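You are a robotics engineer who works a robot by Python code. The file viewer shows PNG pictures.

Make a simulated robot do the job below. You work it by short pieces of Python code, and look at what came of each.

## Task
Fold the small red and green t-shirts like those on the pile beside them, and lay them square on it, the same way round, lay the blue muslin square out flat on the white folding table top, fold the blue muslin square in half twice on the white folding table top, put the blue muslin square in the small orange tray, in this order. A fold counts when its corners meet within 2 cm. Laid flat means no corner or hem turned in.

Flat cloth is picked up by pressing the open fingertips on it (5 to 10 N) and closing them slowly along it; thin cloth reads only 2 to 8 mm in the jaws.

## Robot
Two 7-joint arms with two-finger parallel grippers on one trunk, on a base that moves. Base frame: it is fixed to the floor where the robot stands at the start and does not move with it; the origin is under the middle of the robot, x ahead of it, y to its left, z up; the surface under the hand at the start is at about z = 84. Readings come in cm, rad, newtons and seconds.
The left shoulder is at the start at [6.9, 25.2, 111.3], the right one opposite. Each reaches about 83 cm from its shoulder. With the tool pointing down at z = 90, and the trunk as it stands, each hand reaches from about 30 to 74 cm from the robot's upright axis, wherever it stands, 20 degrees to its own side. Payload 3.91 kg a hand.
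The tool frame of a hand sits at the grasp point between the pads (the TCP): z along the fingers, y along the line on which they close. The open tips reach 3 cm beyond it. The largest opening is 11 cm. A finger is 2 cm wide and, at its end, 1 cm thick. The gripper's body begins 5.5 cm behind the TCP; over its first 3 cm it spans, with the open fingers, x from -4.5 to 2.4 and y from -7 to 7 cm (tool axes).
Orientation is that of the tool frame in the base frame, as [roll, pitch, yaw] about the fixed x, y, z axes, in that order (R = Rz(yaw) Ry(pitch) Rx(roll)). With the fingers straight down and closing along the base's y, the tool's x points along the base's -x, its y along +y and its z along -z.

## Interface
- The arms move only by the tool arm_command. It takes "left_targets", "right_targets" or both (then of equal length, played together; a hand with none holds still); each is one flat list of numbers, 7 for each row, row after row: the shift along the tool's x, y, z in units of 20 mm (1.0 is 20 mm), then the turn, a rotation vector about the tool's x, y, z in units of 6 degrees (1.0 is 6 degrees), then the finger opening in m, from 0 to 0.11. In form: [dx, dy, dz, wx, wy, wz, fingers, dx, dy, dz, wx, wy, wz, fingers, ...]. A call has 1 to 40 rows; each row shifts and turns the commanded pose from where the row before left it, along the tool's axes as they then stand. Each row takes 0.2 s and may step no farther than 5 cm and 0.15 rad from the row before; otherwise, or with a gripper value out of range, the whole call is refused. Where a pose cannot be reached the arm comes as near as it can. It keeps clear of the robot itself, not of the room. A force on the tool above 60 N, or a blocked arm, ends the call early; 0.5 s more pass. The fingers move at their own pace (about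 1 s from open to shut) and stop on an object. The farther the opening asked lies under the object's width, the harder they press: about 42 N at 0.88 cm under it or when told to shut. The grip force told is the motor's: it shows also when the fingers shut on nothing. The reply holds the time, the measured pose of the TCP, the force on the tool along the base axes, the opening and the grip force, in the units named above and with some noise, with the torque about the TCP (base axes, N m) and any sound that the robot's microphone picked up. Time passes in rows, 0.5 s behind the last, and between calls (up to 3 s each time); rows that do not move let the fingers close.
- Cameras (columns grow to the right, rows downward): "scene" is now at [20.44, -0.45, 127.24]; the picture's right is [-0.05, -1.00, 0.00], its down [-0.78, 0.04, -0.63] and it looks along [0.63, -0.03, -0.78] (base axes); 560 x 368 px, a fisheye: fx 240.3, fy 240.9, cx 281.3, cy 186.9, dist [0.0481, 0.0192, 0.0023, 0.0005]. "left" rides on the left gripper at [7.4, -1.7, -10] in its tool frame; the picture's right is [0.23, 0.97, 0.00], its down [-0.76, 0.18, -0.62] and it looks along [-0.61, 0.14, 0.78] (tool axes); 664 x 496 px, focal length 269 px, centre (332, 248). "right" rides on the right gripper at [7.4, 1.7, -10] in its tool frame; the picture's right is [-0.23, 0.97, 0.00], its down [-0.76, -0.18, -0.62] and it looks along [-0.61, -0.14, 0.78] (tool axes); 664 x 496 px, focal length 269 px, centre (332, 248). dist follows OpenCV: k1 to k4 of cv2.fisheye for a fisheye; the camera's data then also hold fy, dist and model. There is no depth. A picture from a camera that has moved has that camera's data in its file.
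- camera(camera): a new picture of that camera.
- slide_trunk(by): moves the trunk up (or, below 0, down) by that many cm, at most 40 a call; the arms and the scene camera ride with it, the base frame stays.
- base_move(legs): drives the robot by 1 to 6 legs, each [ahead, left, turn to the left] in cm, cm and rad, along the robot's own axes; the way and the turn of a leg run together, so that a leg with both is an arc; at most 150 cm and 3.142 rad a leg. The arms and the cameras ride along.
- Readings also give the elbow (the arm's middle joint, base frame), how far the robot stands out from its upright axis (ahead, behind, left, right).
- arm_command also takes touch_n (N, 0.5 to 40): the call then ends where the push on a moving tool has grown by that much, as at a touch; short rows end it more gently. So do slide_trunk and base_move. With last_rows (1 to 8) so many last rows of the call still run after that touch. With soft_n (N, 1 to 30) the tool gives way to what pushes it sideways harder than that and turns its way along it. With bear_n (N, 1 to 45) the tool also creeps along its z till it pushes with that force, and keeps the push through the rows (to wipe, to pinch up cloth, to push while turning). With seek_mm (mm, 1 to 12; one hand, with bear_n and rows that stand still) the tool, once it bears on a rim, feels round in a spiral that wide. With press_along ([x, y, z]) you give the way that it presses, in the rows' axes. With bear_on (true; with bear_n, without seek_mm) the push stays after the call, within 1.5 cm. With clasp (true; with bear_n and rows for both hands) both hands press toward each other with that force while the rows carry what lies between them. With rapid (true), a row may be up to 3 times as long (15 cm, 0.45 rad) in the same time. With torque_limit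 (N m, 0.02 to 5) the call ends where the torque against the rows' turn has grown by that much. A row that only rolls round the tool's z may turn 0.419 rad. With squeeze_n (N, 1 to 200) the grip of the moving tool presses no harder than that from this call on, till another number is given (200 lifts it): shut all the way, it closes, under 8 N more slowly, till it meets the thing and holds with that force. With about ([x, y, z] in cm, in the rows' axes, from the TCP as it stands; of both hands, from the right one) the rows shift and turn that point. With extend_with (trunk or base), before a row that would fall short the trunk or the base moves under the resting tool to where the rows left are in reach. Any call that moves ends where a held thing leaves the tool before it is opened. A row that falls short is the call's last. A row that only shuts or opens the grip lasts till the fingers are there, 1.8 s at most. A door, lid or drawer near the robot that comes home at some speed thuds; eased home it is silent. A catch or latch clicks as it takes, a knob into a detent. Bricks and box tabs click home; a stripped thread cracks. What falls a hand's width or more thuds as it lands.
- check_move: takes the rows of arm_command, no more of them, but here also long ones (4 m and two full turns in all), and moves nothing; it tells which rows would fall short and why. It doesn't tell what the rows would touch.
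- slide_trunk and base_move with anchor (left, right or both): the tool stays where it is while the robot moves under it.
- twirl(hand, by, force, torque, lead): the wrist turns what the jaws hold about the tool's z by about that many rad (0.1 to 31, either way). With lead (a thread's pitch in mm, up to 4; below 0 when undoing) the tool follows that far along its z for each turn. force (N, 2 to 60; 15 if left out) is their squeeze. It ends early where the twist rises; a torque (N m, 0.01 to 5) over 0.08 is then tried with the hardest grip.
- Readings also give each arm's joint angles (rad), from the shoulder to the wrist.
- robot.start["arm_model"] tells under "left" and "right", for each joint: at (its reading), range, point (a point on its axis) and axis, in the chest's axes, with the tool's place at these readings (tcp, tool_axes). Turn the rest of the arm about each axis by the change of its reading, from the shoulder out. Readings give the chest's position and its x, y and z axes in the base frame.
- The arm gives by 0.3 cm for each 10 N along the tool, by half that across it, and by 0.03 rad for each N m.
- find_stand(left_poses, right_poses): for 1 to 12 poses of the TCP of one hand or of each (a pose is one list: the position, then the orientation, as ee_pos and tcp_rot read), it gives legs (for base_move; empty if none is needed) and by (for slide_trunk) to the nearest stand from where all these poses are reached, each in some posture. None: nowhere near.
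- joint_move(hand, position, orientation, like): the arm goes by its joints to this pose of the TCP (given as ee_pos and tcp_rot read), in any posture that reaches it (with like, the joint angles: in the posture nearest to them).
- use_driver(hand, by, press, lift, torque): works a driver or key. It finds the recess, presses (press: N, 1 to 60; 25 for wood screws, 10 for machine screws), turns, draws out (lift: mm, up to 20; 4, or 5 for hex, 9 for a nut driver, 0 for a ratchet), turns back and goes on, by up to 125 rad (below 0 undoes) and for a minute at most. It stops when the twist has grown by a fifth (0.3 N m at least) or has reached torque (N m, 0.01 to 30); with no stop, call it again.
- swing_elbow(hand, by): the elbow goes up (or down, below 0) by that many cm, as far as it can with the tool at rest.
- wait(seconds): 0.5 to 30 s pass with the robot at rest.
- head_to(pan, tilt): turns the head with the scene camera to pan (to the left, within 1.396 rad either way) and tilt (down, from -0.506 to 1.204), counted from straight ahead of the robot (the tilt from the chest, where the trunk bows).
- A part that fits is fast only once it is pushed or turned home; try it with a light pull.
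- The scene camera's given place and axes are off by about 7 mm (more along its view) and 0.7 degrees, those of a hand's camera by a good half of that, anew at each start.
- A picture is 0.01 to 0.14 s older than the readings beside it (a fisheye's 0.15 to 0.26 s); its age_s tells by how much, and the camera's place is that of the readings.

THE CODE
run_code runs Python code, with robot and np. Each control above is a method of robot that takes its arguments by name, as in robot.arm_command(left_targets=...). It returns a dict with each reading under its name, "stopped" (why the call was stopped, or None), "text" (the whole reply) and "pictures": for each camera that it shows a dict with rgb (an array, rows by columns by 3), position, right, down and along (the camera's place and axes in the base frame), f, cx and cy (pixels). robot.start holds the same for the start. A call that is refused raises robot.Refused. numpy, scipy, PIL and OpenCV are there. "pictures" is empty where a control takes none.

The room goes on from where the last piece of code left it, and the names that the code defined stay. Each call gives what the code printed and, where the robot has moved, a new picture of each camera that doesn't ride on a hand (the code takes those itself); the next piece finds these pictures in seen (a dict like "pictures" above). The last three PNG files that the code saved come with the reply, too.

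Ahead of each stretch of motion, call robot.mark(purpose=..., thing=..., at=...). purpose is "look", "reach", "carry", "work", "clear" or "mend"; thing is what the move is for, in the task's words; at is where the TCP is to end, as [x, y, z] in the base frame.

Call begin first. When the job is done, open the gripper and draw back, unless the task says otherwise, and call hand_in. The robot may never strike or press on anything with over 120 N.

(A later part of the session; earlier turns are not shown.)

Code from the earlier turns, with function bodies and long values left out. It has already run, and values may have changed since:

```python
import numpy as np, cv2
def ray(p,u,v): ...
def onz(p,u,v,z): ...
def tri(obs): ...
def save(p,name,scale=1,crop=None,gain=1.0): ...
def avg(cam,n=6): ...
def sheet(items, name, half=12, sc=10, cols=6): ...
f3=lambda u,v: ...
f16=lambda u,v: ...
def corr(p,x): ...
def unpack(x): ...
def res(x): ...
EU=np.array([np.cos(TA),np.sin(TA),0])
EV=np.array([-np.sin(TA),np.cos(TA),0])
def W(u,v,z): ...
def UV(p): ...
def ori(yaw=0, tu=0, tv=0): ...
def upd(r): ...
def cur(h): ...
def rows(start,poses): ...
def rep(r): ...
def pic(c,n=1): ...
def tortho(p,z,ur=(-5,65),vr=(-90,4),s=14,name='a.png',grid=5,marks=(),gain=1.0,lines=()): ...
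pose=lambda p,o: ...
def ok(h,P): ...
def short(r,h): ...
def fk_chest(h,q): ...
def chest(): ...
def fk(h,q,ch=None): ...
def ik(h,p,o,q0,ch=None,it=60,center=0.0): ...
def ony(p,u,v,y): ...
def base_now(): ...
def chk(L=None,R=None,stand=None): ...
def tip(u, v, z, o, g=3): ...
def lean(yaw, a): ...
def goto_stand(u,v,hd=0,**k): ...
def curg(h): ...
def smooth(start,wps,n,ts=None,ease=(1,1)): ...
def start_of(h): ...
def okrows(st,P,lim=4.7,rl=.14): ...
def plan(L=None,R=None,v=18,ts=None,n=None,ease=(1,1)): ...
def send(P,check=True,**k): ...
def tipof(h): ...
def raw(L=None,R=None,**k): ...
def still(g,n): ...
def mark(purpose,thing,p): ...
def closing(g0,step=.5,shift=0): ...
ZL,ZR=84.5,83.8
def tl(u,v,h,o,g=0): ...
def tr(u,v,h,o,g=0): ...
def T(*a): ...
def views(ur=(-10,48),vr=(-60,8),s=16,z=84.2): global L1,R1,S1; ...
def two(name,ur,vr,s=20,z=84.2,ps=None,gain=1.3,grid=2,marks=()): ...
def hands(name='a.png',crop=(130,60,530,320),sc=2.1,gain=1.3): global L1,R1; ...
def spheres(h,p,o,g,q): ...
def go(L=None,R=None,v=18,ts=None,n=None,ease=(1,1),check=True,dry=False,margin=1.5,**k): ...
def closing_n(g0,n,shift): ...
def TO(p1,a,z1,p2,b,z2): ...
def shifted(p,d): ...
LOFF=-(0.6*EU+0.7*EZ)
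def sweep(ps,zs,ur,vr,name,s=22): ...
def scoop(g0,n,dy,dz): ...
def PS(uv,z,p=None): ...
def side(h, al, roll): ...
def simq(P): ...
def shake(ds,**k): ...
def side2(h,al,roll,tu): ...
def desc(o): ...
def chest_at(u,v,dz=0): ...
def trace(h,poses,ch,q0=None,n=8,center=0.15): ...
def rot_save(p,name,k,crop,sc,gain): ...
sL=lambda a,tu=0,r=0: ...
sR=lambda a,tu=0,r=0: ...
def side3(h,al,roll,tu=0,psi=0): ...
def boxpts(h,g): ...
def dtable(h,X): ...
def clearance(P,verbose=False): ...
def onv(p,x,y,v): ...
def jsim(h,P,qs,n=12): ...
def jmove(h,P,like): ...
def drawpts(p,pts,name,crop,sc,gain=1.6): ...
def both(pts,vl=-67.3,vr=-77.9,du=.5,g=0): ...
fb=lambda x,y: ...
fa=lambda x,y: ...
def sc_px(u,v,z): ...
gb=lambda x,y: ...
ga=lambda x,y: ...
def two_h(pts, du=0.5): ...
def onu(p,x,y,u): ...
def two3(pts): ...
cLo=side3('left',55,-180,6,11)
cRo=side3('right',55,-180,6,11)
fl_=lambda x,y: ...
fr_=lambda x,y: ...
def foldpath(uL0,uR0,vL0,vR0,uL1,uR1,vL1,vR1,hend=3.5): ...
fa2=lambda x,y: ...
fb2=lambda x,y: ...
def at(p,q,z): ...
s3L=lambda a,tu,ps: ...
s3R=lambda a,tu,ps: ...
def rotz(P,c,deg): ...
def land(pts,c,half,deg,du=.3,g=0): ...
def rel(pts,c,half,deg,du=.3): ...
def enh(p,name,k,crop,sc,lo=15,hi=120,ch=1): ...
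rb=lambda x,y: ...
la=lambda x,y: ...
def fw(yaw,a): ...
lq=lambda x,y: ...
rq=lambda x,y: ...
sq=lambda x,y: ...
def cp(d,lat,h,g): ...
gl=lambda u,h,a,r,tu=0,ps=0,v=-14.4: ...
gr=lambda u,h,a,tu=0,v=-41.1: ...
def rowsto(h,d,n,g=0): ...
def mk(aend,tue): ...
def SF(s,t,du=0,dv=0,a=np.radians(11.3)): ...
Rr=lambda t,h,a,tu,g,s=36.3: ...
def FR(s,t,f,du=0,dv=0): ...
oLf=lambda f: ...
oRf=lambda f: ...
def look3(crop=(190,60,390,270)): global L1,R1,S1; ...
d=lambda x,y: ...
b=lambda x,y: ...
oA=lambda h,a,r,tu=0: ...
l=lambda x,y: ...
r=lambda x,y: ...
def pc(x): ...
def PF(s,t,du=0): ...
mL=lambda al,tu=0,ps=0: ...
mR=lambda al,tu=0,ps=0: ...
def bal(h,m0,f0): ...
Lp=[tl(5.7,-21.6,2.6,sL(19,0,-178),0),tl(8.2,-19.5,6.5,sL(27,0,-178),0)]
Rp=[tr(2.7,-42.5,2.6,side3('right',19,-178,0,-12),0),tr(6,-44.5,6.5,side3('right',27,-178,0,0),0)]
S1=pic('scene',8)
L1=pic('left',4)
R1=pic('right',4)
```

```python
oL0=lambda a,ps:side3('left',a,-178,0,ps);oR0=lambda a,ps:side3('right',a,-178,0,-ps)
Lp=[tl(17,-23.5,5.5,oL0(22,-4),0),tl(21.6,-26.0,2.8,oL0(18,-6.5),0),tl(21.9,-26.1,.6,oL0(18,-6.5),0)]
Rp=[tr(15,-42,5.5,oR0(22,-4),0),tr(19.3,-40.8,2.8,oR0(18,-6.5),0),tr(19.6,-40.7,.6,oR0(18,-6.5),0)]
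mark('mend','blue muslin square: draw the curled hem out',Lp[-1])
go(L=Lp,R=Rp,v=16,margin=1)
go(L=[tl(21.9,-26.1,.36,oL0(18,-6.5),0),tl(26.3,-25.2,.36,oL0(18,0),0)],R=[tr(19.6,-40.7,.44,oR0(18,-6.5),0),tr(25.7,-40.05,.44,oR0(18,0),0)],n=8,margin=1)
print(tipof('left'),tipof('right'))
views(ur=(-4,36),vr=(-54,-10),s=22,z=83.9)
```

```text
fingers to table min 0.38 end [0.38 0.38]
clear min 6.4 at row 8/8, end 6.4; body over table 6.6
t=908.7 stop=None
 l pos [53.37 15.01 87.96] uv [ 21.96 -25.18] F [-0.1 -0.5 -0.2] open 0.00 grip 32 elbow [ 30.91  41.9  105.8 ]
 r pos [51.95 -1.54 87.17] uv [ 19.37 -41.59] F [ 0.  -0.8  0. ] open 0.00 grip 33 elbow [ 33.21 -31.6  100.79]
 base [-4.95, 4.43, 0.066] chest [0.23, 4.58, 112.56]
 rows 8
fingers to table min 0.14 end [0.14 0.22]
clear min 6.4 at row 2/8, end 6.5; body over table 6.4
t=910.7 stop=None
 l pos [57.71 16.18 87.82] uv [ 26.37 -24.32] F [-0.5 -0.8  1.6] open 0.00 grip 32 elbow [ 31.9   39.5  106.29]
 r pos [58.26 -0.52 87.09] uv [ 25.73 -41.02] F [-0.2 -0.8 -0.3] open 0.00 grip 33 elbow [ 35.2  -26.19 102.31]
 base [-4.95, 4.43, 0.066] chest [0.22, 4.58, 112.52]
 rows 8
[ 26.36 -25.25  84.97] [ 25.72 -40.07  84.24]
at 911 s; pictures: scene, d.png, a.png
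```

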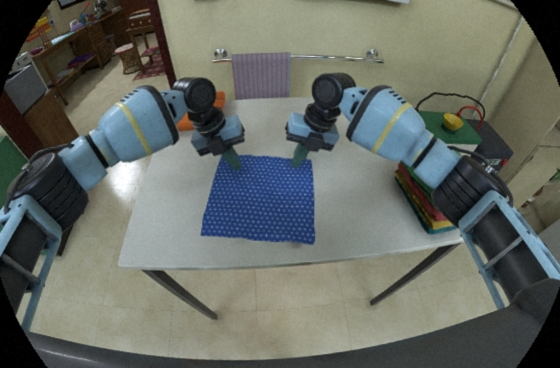

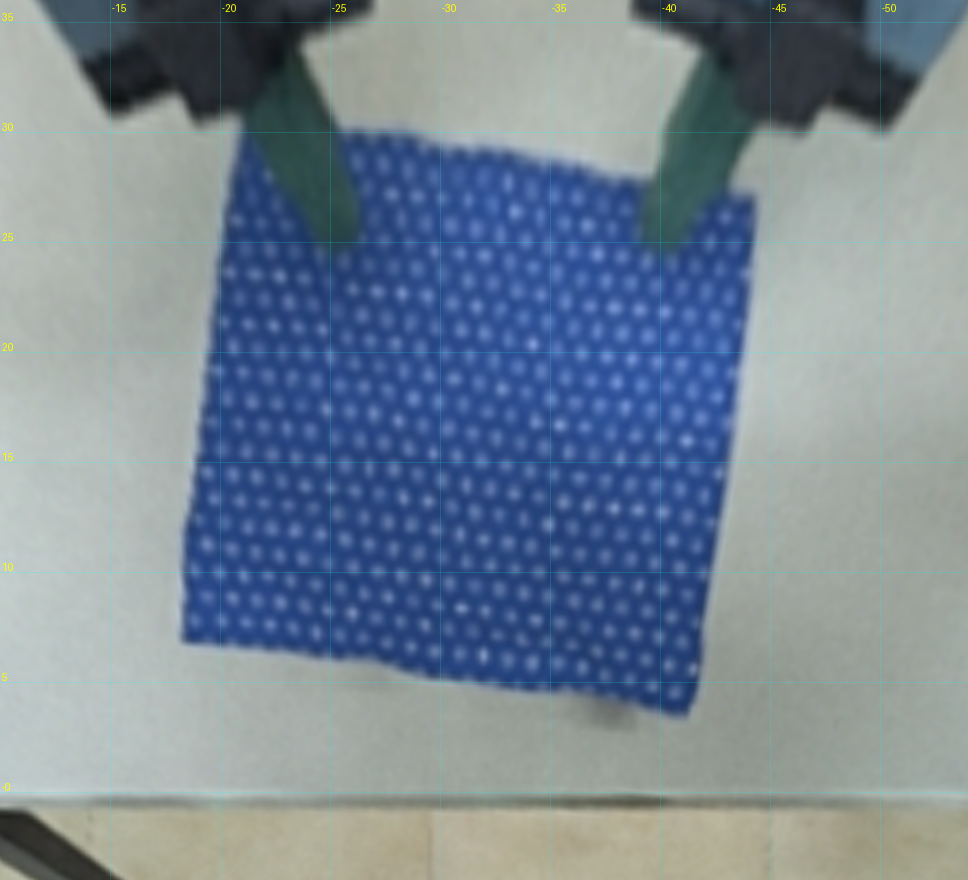

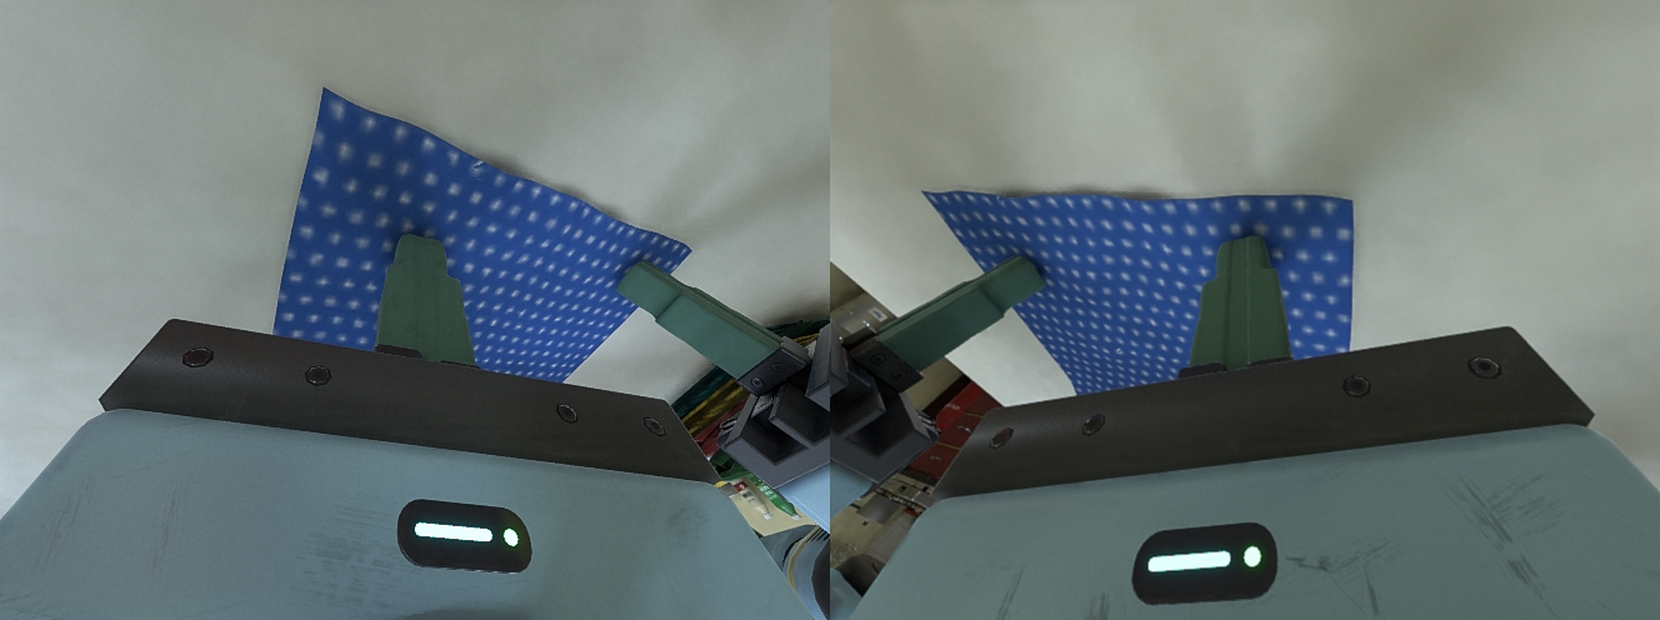

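```python
Lp=[tl(26,-25,3,oL0(19,0),0),tl(19,-22.5,7,oL0(24,-4),0),tl(12.6,-21.5,6,oL0(26,-8),0)]
Rp=[tr(25.4,-40.3,3,oR0(19,0),0),tr(17.5,-41,7,oR0(24,-4),0),tr(9.8,-39.8,6,oR0(26,-8),0)]
mark('clear','blue muslin square: laid flat',Lp[-1])
go(L=Lp,R=Rp,v=16,margin=1)
upd(robot.wait(seconds=1.5))
views(ur=(-4,36),vr=(-54,-10),s=22,z=83.9)
S1=pic('scene',8);rot_save(S1,'b.png',0,(190,145,330,255),9,1.5)
```

```text
fingers to table min 1.18 end [5.65 5.65]
clear min 6.8 at row 1/9, end 13.4; body over table 7.4
t=912.9 stop=None
 l pos [43.74 19.26 93.07] uv [ 12.65 -20.26] F [ 0.2 -0.4 -0.4] open 0.00 grip 32 elbow [ 25.2   51.59 106.41]
 r pos [42.12 -1.77 92.45] uv [  9.55 -41.12] F [ 0.3 -0.8 -0.1] open 0.00 grip 32 elbow [ 30.31 -37.19 100.3 ]
 base [-4.95, 4.43, 0.066] chest [0.24, 4.58, 112.52]
 rows 9
at 914 s; pictures: scene, d.png, a.png, b.png
```

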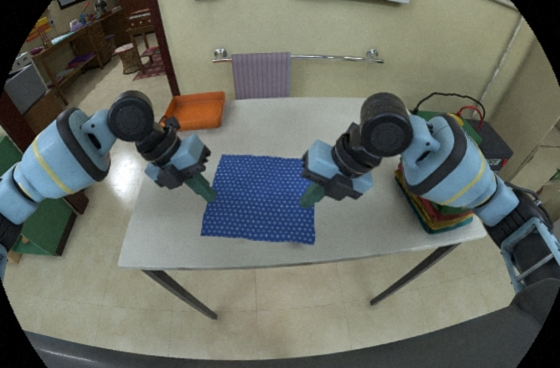

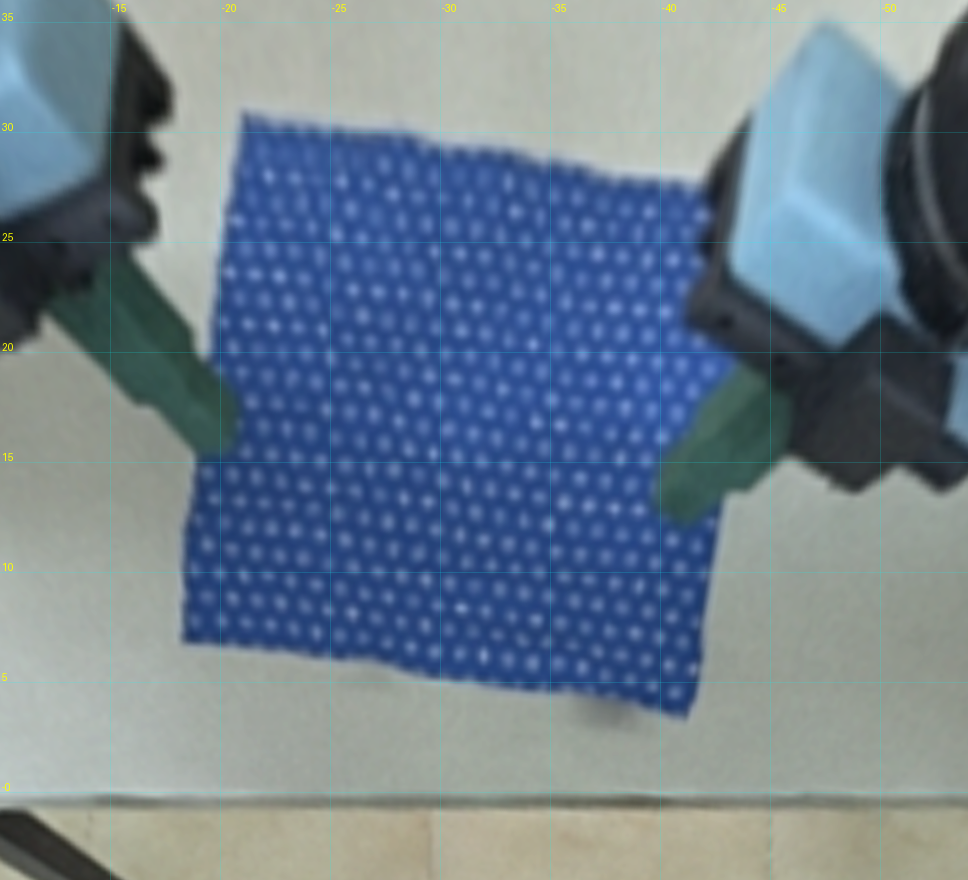

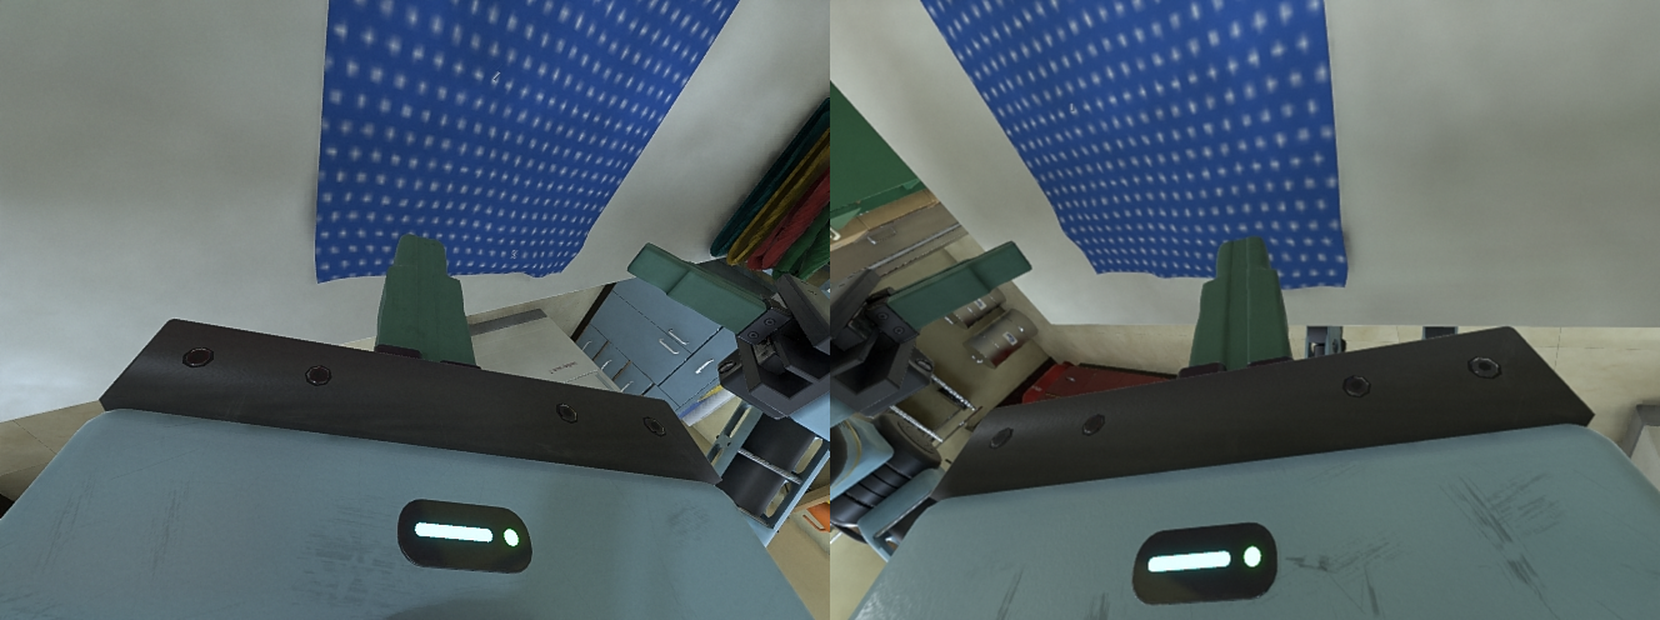

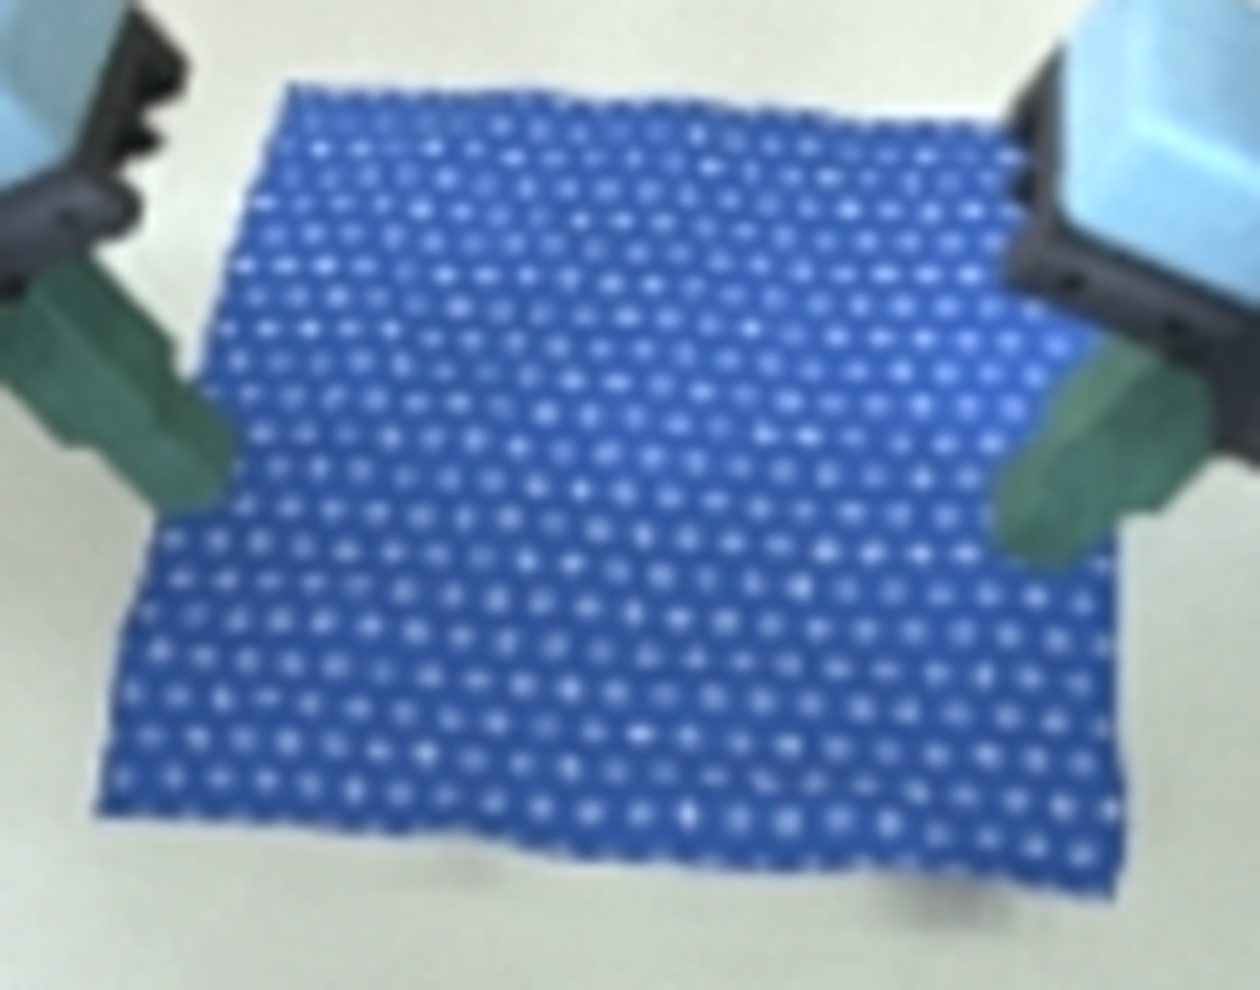

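```python
upd(robot.wait(seconds=1.0))
Lp=[tl(11.85,-22.9,.55,oL0(24,-8),0)];Rp=[tr(9.0,-38.15,.55,oR0(24,-8),0)]
mark('reach','blue muslin square',Lp[-1])
go(L=Lp,R=Rp,v=12,margin=1)
raw(L=still(0,4),R=still(0,4),bear_n=3)
hl=tipof('left')[2]-ZL;hr=tipof('right')[2]-ZR;print(hl,hr)
mark('carry','blue muslin square: slide its near corners over the table edge',tl(2.3,-23.8,hl,oL0(24,0),0))
go(L=[tl(2.3,-23.9,hl,oL0(24,0),0)],R=[tr(1.85,-39.5,hr,oR0(24,0),0)],n=8,margin=1,bear_n=3)
print(tipof('left'),tipof('right'))
views(ur=(-8,32),vr=(-54,-10),s=22,z=83.9)
```

```text
fingers to table min 0.23 end [0.23 0.23]
clear min 9.6 at row 4/4, end 9.6; body over table 5.5
t=916.7 stop=None
 l pos [43.19 17.73 87.79] uv [ 12.   -21.75] F [ 0.1 -0.4 -0.3] open 0.00 grip 32 elbow [ 25.68  50.4  104.49]
 r pos [41.33 -0.05 87.11] uv [  8.88 -39.35] F [ 0.1 -0.8 -0.1] open 0.00 grip 32 elbow [ 30.  -36.   98.2]
 base [-4.95, 4.43, 0.066] chest [0.24, 4.57, 112.51]
 rows 4
t=917.6 stop=None
 l pos [43.23 17.66 87.67] uv [ 12.03 -21.82] F [-0.1  0.7  4.2] open 0.00 grip 33 elbow [ 25.7   50.39 104.4 ]
 r pos [41.32  0.07 87.03] uv [  8.88 -39.23] F [ 0.3 -1.4  2.5] open 0.00 grip 33 elbow [ 30.01 -35.9   98.09]
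 base [-4.95, 4.43, 0.066] chest [0.2, 4.57, 112.51]
 tips [ 11.86 -23.03  84.93] [  9.05 -38.02  84.29]
0.43172701484675713 0.4918091679929688
fingers to table min 0.11 end [0.11 0.17]
clear min 9.4 at row 1/8, end 9.7; body over table 5.4
t=919.7 stop=None
 l pos [33.52 16.15 87.59] uv [  2.24 -22.64] F [ 0.7 -0.3  2.9] open 0.00 grip 32 elbow [ 22.99  53.11 103.6 ]
 r pos [34.38 -1.89 87.05] uv [  1.82 -40.69] F [ 1.3 -0.5  4.8] open 0.00 grip 32 elbow [ 27.92 -39.    97.91]
 base [-4.95, 4.43, 0.066] chest [0.23, 4.58, 112.5]
 rows 8
[  2.24 -23.87  84.85] [  1.83 -39.47  84.31]
at 921 s; pictures: scene, d.png, a.png
```

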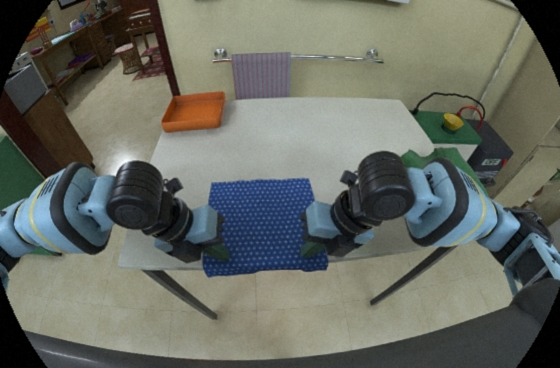

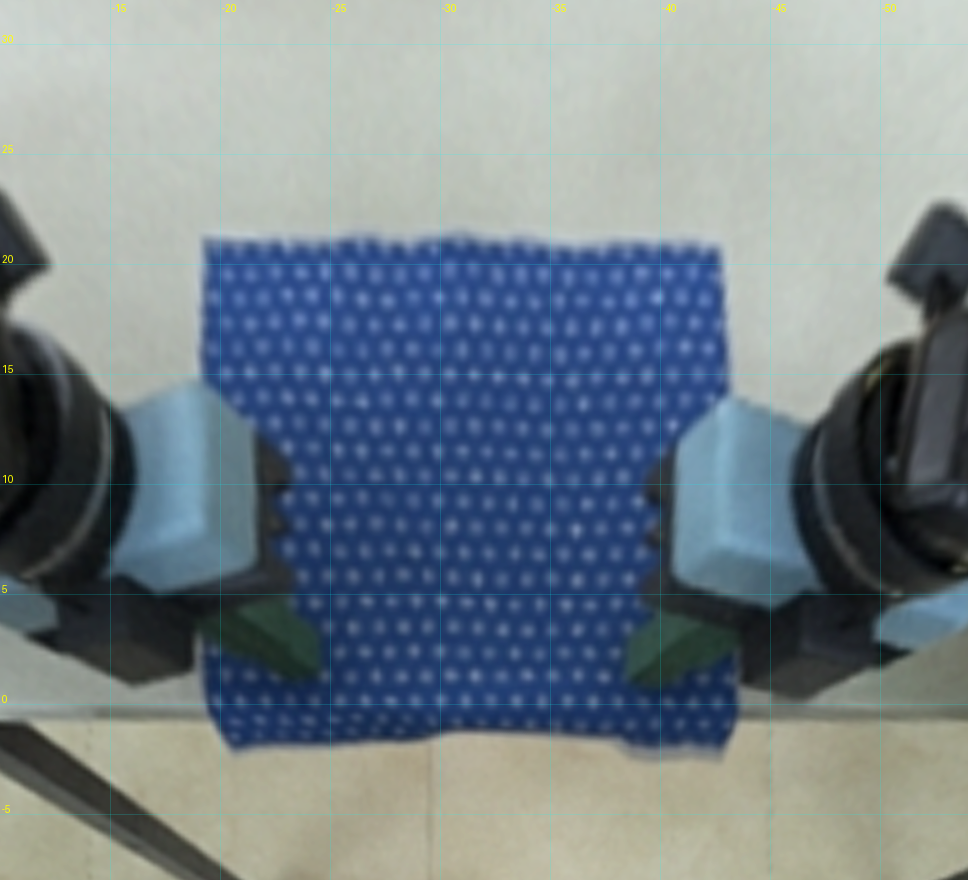

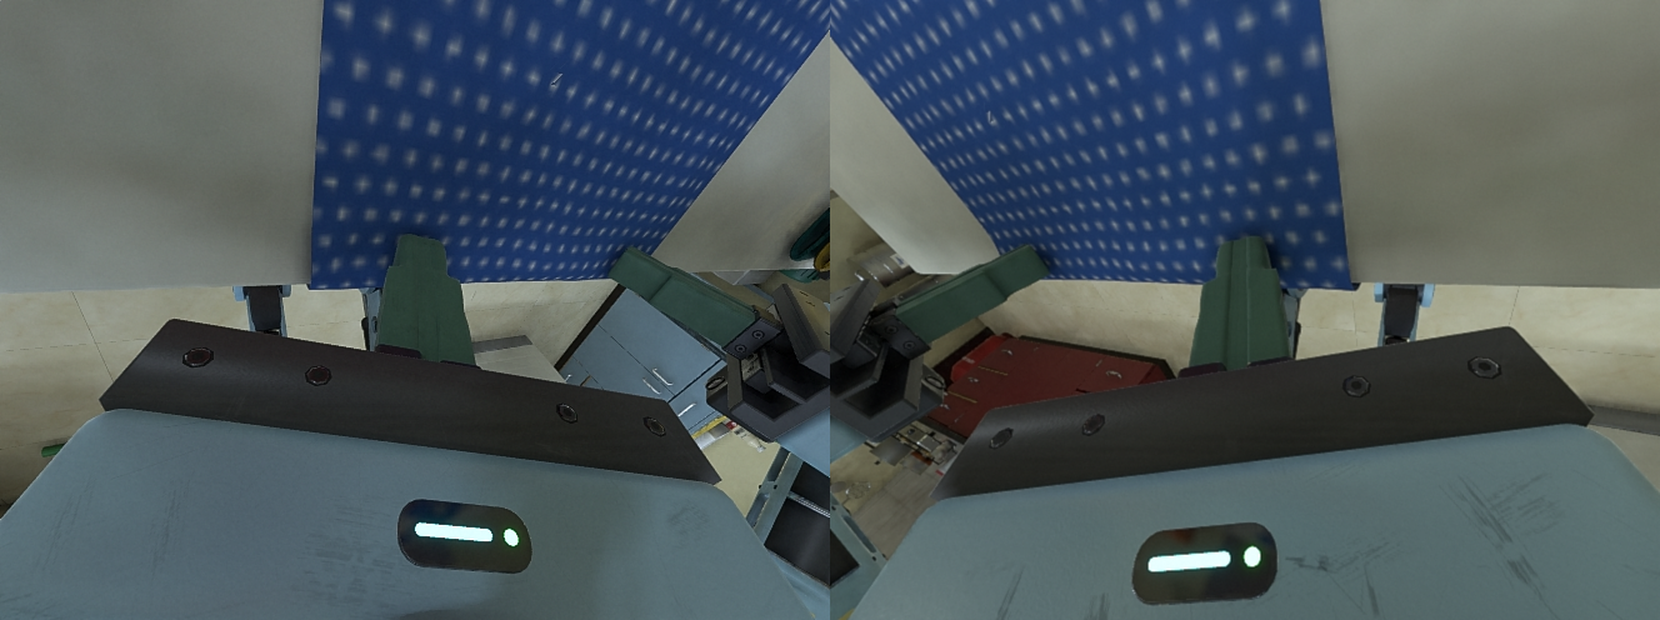

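```python
Lp=[tl(2.2,-23.2,2.4,side3('left',30,-178,1,2),.6),tl(.8,-19.3,4.8,side3('left',44,-179,4,7),4),tl(-1.3,-15.6,3.6,cLo,6.4),tl(-1.5,-15.6,-.3,cLo,6.6)]
Rp=[tr(1.8,-40.2,2.4,side3('right',30,-178,1,2),.6),tr(.5,-44,4.8,side3('right',44,-179,4,7),4),tr(-1.5,-47.4,3.6,cRo,6.4),tr(-1.7,-47.4,-.3,cRo,6.6)]
mark('reach','blue muslin square: near corners',tl(-1.4,-21.3,0,cLo,0))
go(L=Lp,R=Rp,n=11,margin=.2)
views(ur=(-8,32),vr=(-54,-10),s=22,z=83.9)
rot_save(L1,'b.png',0,(240,100,480,260),5,1.6)
```

```text
fingers to table min 0.64 end [0.91 0.76]
clear min 10.7 at row 1/11, end 26.2; body over table 1.3
t=923.6 stop=None
 l pos [28.46 25.2  85.87] uv [ -2.17 -13.25] F [ 0.5 -0.8 -0.6] open 6.45 grip 0 elbow [  4.7   62.6  106.32]
 r pos [ 30.93 -11.27  84.94] uv [ -2.29 -49.8 ] F [ 0.1 -0.8 -0.1] open 6.67 grip 0 elbow [ 11.7  -51.72 102.99]
 base [-4.95, 4.43, 0.066] chest [0.24, 4.58, 112.5]
 rows 11
at 924 s; pictures: scene, d.png, a.png, b.png
```

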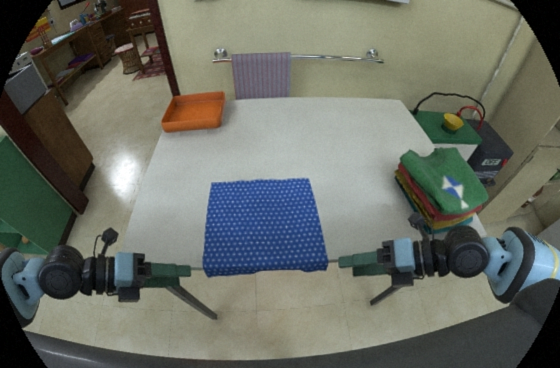

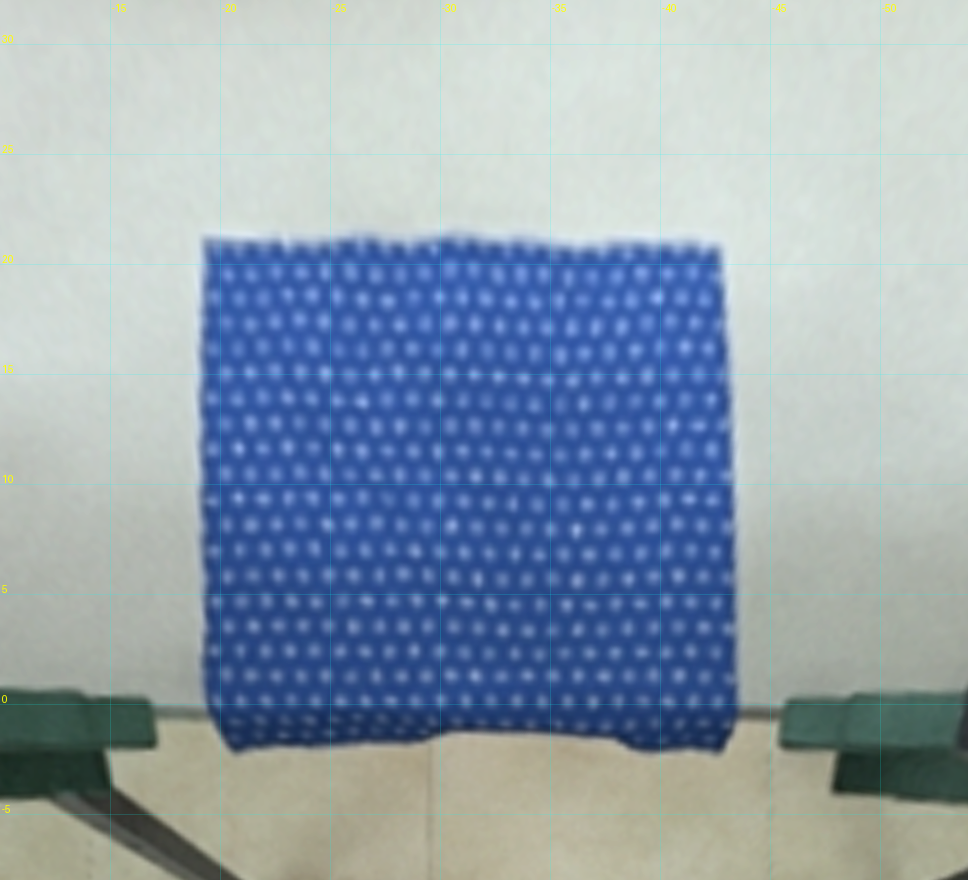

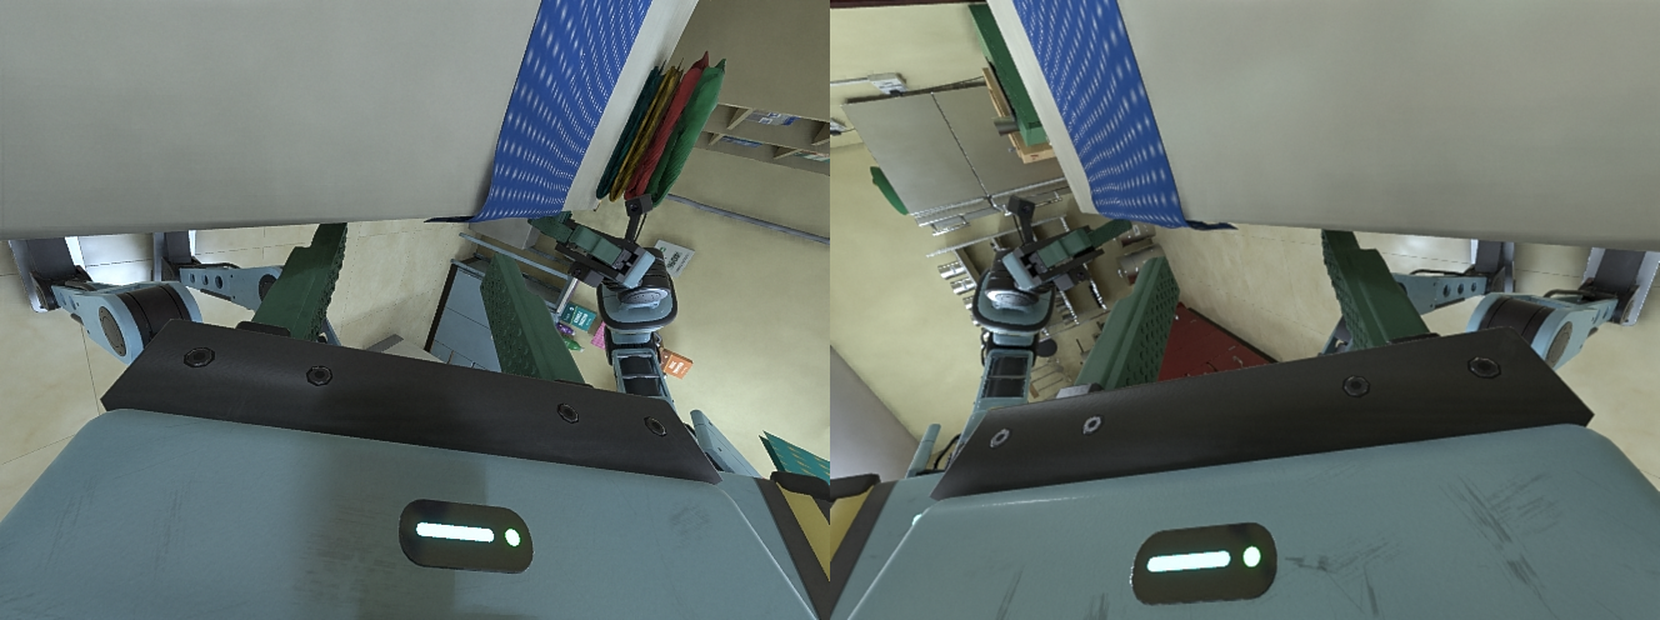

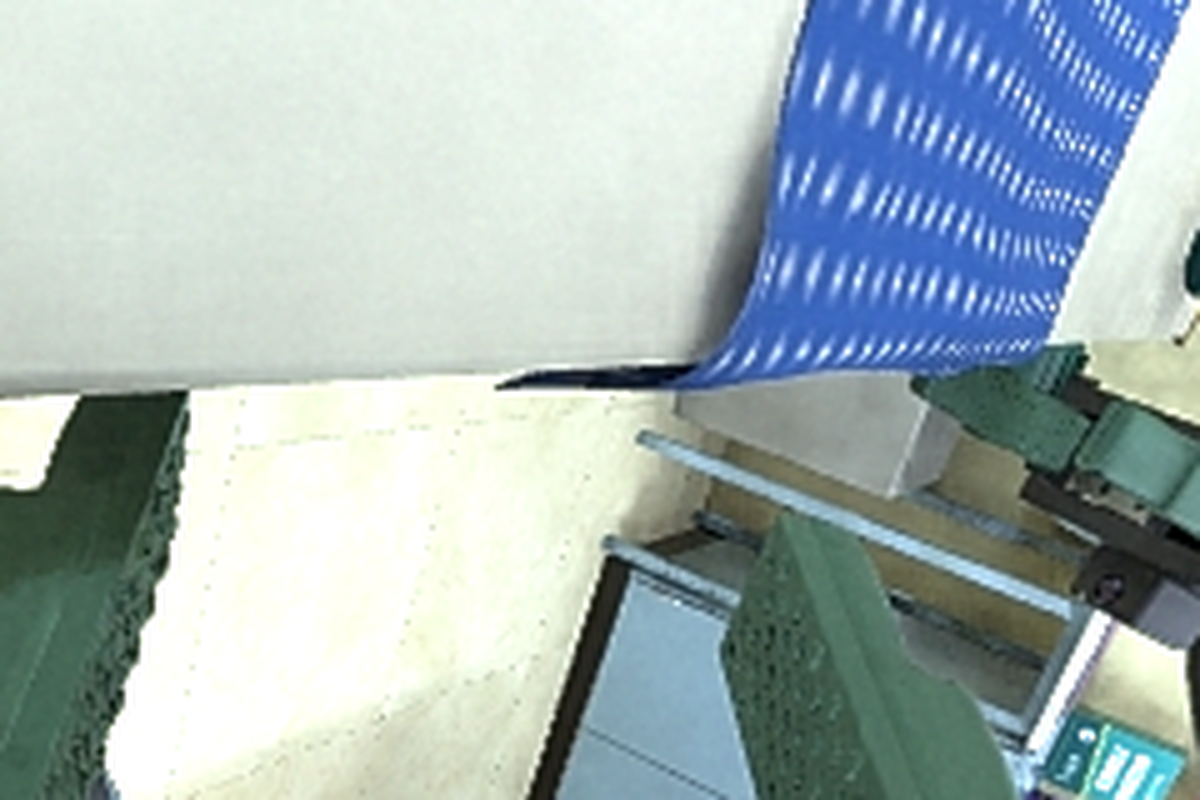

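```python
l=lambda x,y:(240+x/5,100+y/5)
for v in (-19.2,-19.6): print(v,[onv(L1,*l(*q),v).tolist() for q in [(805,20),(770,200),(752,290),(720,345),(680,378),(600,386),(500,387)]])
rot_save(R1,'a.png',0,(200,110,420,230),6,1.6)
print('cam',UV(L1['position']),L1['position'][2]-83.7)
for v in (-43.8,): print(v,[onv(R1,*q,v).tolist() for q in [(270,130),(280,165),(287,177),(305,182),(326,183)]])
print('edge R',at(R1,(400,184.5),83.7),'edge L',at(L1,(300,176.5),84.4))
print(T((S1,205.5,277),(shifted(L1,LOFF),340,177.4)),T((S1,327.3,270),(R1,326,183)))
```

```text
-19.2 [[4.27, -19.2, 1.08], [2.38, -19.2, 1.38], [1.38, -19.2, 1.54], [0.66, -19.2, 1.38], [0.13, -19.2, 1.01], [-0.31, -19.2, -0.01], [-0.8, -19.2, -1.44]]
-19.6 [[4.31, -19.6, 0.93], [2.38, -19.6, 1.23], [1.35, -19.6, 1.39], [0.62, -19.6, 1.23], [0.07, -19.6, 0.86], [-0.38, -19.6, -0.19], [-0.88, -19.6, -1.65]]
cam [ 2.5  -2.78] 7.441699016195798
-43.8 [[3.09, -43.8, 0.0], [1.09, -43.8, 0.1], [0.28, -43.8, -0.1], [-0.41, -43.8, -1.18], [-0.99, -43.8, -2.67]]
edge R [  0.4 -53.7] edge L [  0.1 -11.9]
(array([ -1.42, -19.46,  81.43]), array([0.03, 0.03])) (array([ -1.13, -43.78,  80.96]), array([0.14, 0.14]))
at 924 s; pictures: a.png
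```

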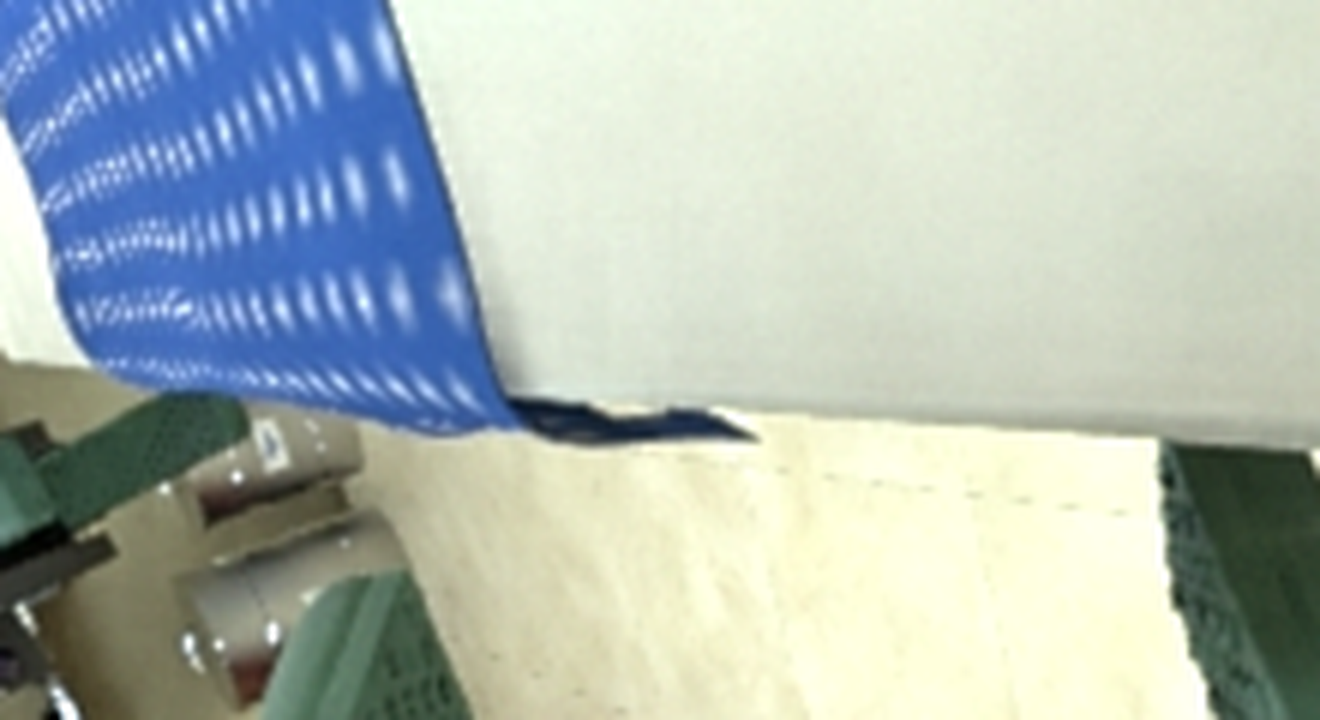

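```python
def uvh(vec): return np.array([vec@EU,vec@EV,vec[2]])
def slab(h,pose,edge,th=2.2):
    p,o,g=pose;M=o.as_matrix();Z=(ZL if h=='left' else ZR)-.1
    def box(xs,ys,zs): return np.array([[x,y,z] for x in xs for y in ys for z in zs])
    out={}
    parts={'fing':np.vstack([box([-1,1],[s*g/2,s*(g/2+.5),s*(g/2+1)],np.linspace(0,3,7)) for s in (1,-1)]+[box([-1,1],[s*g/2,s*(g/2+1),s*(g/2+1.9)],np.linspace(-5.5,0,12)) for s in (1,-1)]),
           'body':box(np.linspace(-4.5,2.4,4),np.linspace(-7,7,29),np.linspace(-8.5,-5.5,4))}
    for k,Q in parts.items():
        X=p+Q@M.T;u=np.array([UV(x)[0] for x in X]);z=X[:,2]-Z
        du=edge-u;dz=np.maximum(z,-th-z)
        d=np.where((du>0)&(dz>0),np.hypot(du,dz),np.maximum(du,dz));out[k]=round(float(d.min()),2)
    return out
def lowP(h,u,v,hh,o,g):
    y=uvh(o.as_matrix()[:,1]);y=y*np.sign(y[2]);c=np.array([u,v,hh])+y*g/2
    return (tl if h=='left' else tr)(*c,o,g)
print(desc(cLo),desc(cRo))
oLs=side3('left',55,-180,6,13);oRs=side3('right',55,-180,6,13)
SL=[(-.6,-17.2,-4.9,8.4),(-.45,-21.5,-4.7,8.2),(-.5,-21.5,-3.9,7.4),(-1.3,-21.5,-3.1,6),(-1.85,-21.5,-2.1,4.4),(-2.0,-21.5,-1.1,2.6),(-1.9,-21.5,-.2,1),(-1.8,-21.5,.3,0)]
SR=[(-.8,-46,-5.3,8.6),(-.6,-41.6,-5.1,8.4),(-.65,-41.6,-4.3,7.6),(-1.5,-41.6,-3.4,6.2),(-2.1,-41.6,-2.3,4.5),(-2.3,-41.6,-1.2,2.6),(-2.2,-41.6,-.2,1),(-2.1,-41.6,.3,0)]
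Lp=[lowP('left',u,v,h,oLs,g) for u,v,h,g in SL];Rp=[lowP('right',u,v,h,oRs,g) for u,v,h,g in SR]
for a,b_ in zip(Lp,Rp): print(slab('left',a,.1),slab('right',b_,0))
print('now',slab('left',(*cur('left')[:2],6.6),.1),slab('right',(*cur('right')[:2],6.6),0))
```

```text
x[0.98 0.19 0.1 ] y[ 0.03 -0.58  0.81] z[ 0.22 -0.79 -0.57] x[ 0.98 -0.19  0.1 ] y[-0.03 -0.58 -0.81] z[ 0.22  0.79 -0.57]
{'fing': 0.73, 'body': 0.45} {'fing': 0.98, 'body': 0.54}
{'fing': 0.52, 'body': 0.33} {'fing': 0.73, 'body': 0.35}
{'fing': 0.25, 'body': 0.42} {'fing': 0.45, 'body': 0.44}
{'fing': 0.69, 'body': 1.25} {'fing': 0.88, 'body': 1.35}
{'fing': 0.98, 'body': 1.86} {'fing': 1.13, 'body': 2.0}
{'fing': 1.13, 'body': 2.07} {'fing': 1.33, 'body': 2.26}
{'fing': 1.03, 'body': 2.01} {'fing': 1.23, 'body': 2.21}
{'fing': 0.96, 'body': 1.94} {'fing': 1.16, 'body': 2.14}
now {'fing': 0.91, 'body': 1.28} {'fing': 1.01, 'body': 1.25}
at 924 s; pictures: none, as the robot has not moved
```

```python
oLs=side3('left',55,-180,6,15);oRs=side3('right',55,-180,6,15)
Lp=[lowP('left',u+.05,v,h,oLs,g) for u,v,h,g in SL];Rp=[lowP('right',u+.1,v,h,oRs,g) for u,v,h,g in SR]
print([ (slab('left',a,.1),slab('right',b_,0)) for a,b_ in zip(Lp[:3],Rp[:3])])
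try:
    go(L=Lp[:2],R=Rp[:2],n=7,margin=-9,touch_n=6)
    go(L=Lp[2:6],R=Rp[2:6],n=8,margin=-9,touch_n=6,ease=(1,1))
except Exception as e: print('ERR',e)
views(ur=(-8,32),vr=(-54,-10),s=22,z=83.9)
```

```text
[({'fing': 0.8, 'body': 0.66}, {'fing': 1.01, 'body': 0.68}), ({'fing': 0.57, 'body': 0.54}, {'fing': 0.74, 'body': 0.51}), ({'fing': 0.27, 'body': 0.66}, {'fing': 0.44, 'body': 0.62})]
fingers to table min -0.29 end [-0.26 -0.11]
clear min 8.7 at row 7/7, end 8.7; body over table 0.5
[24.96 22.38 18.94 15.61 12.4   9.9   8.72]
ERR clearance
at 924 s; pictures: d.png, a.png
```

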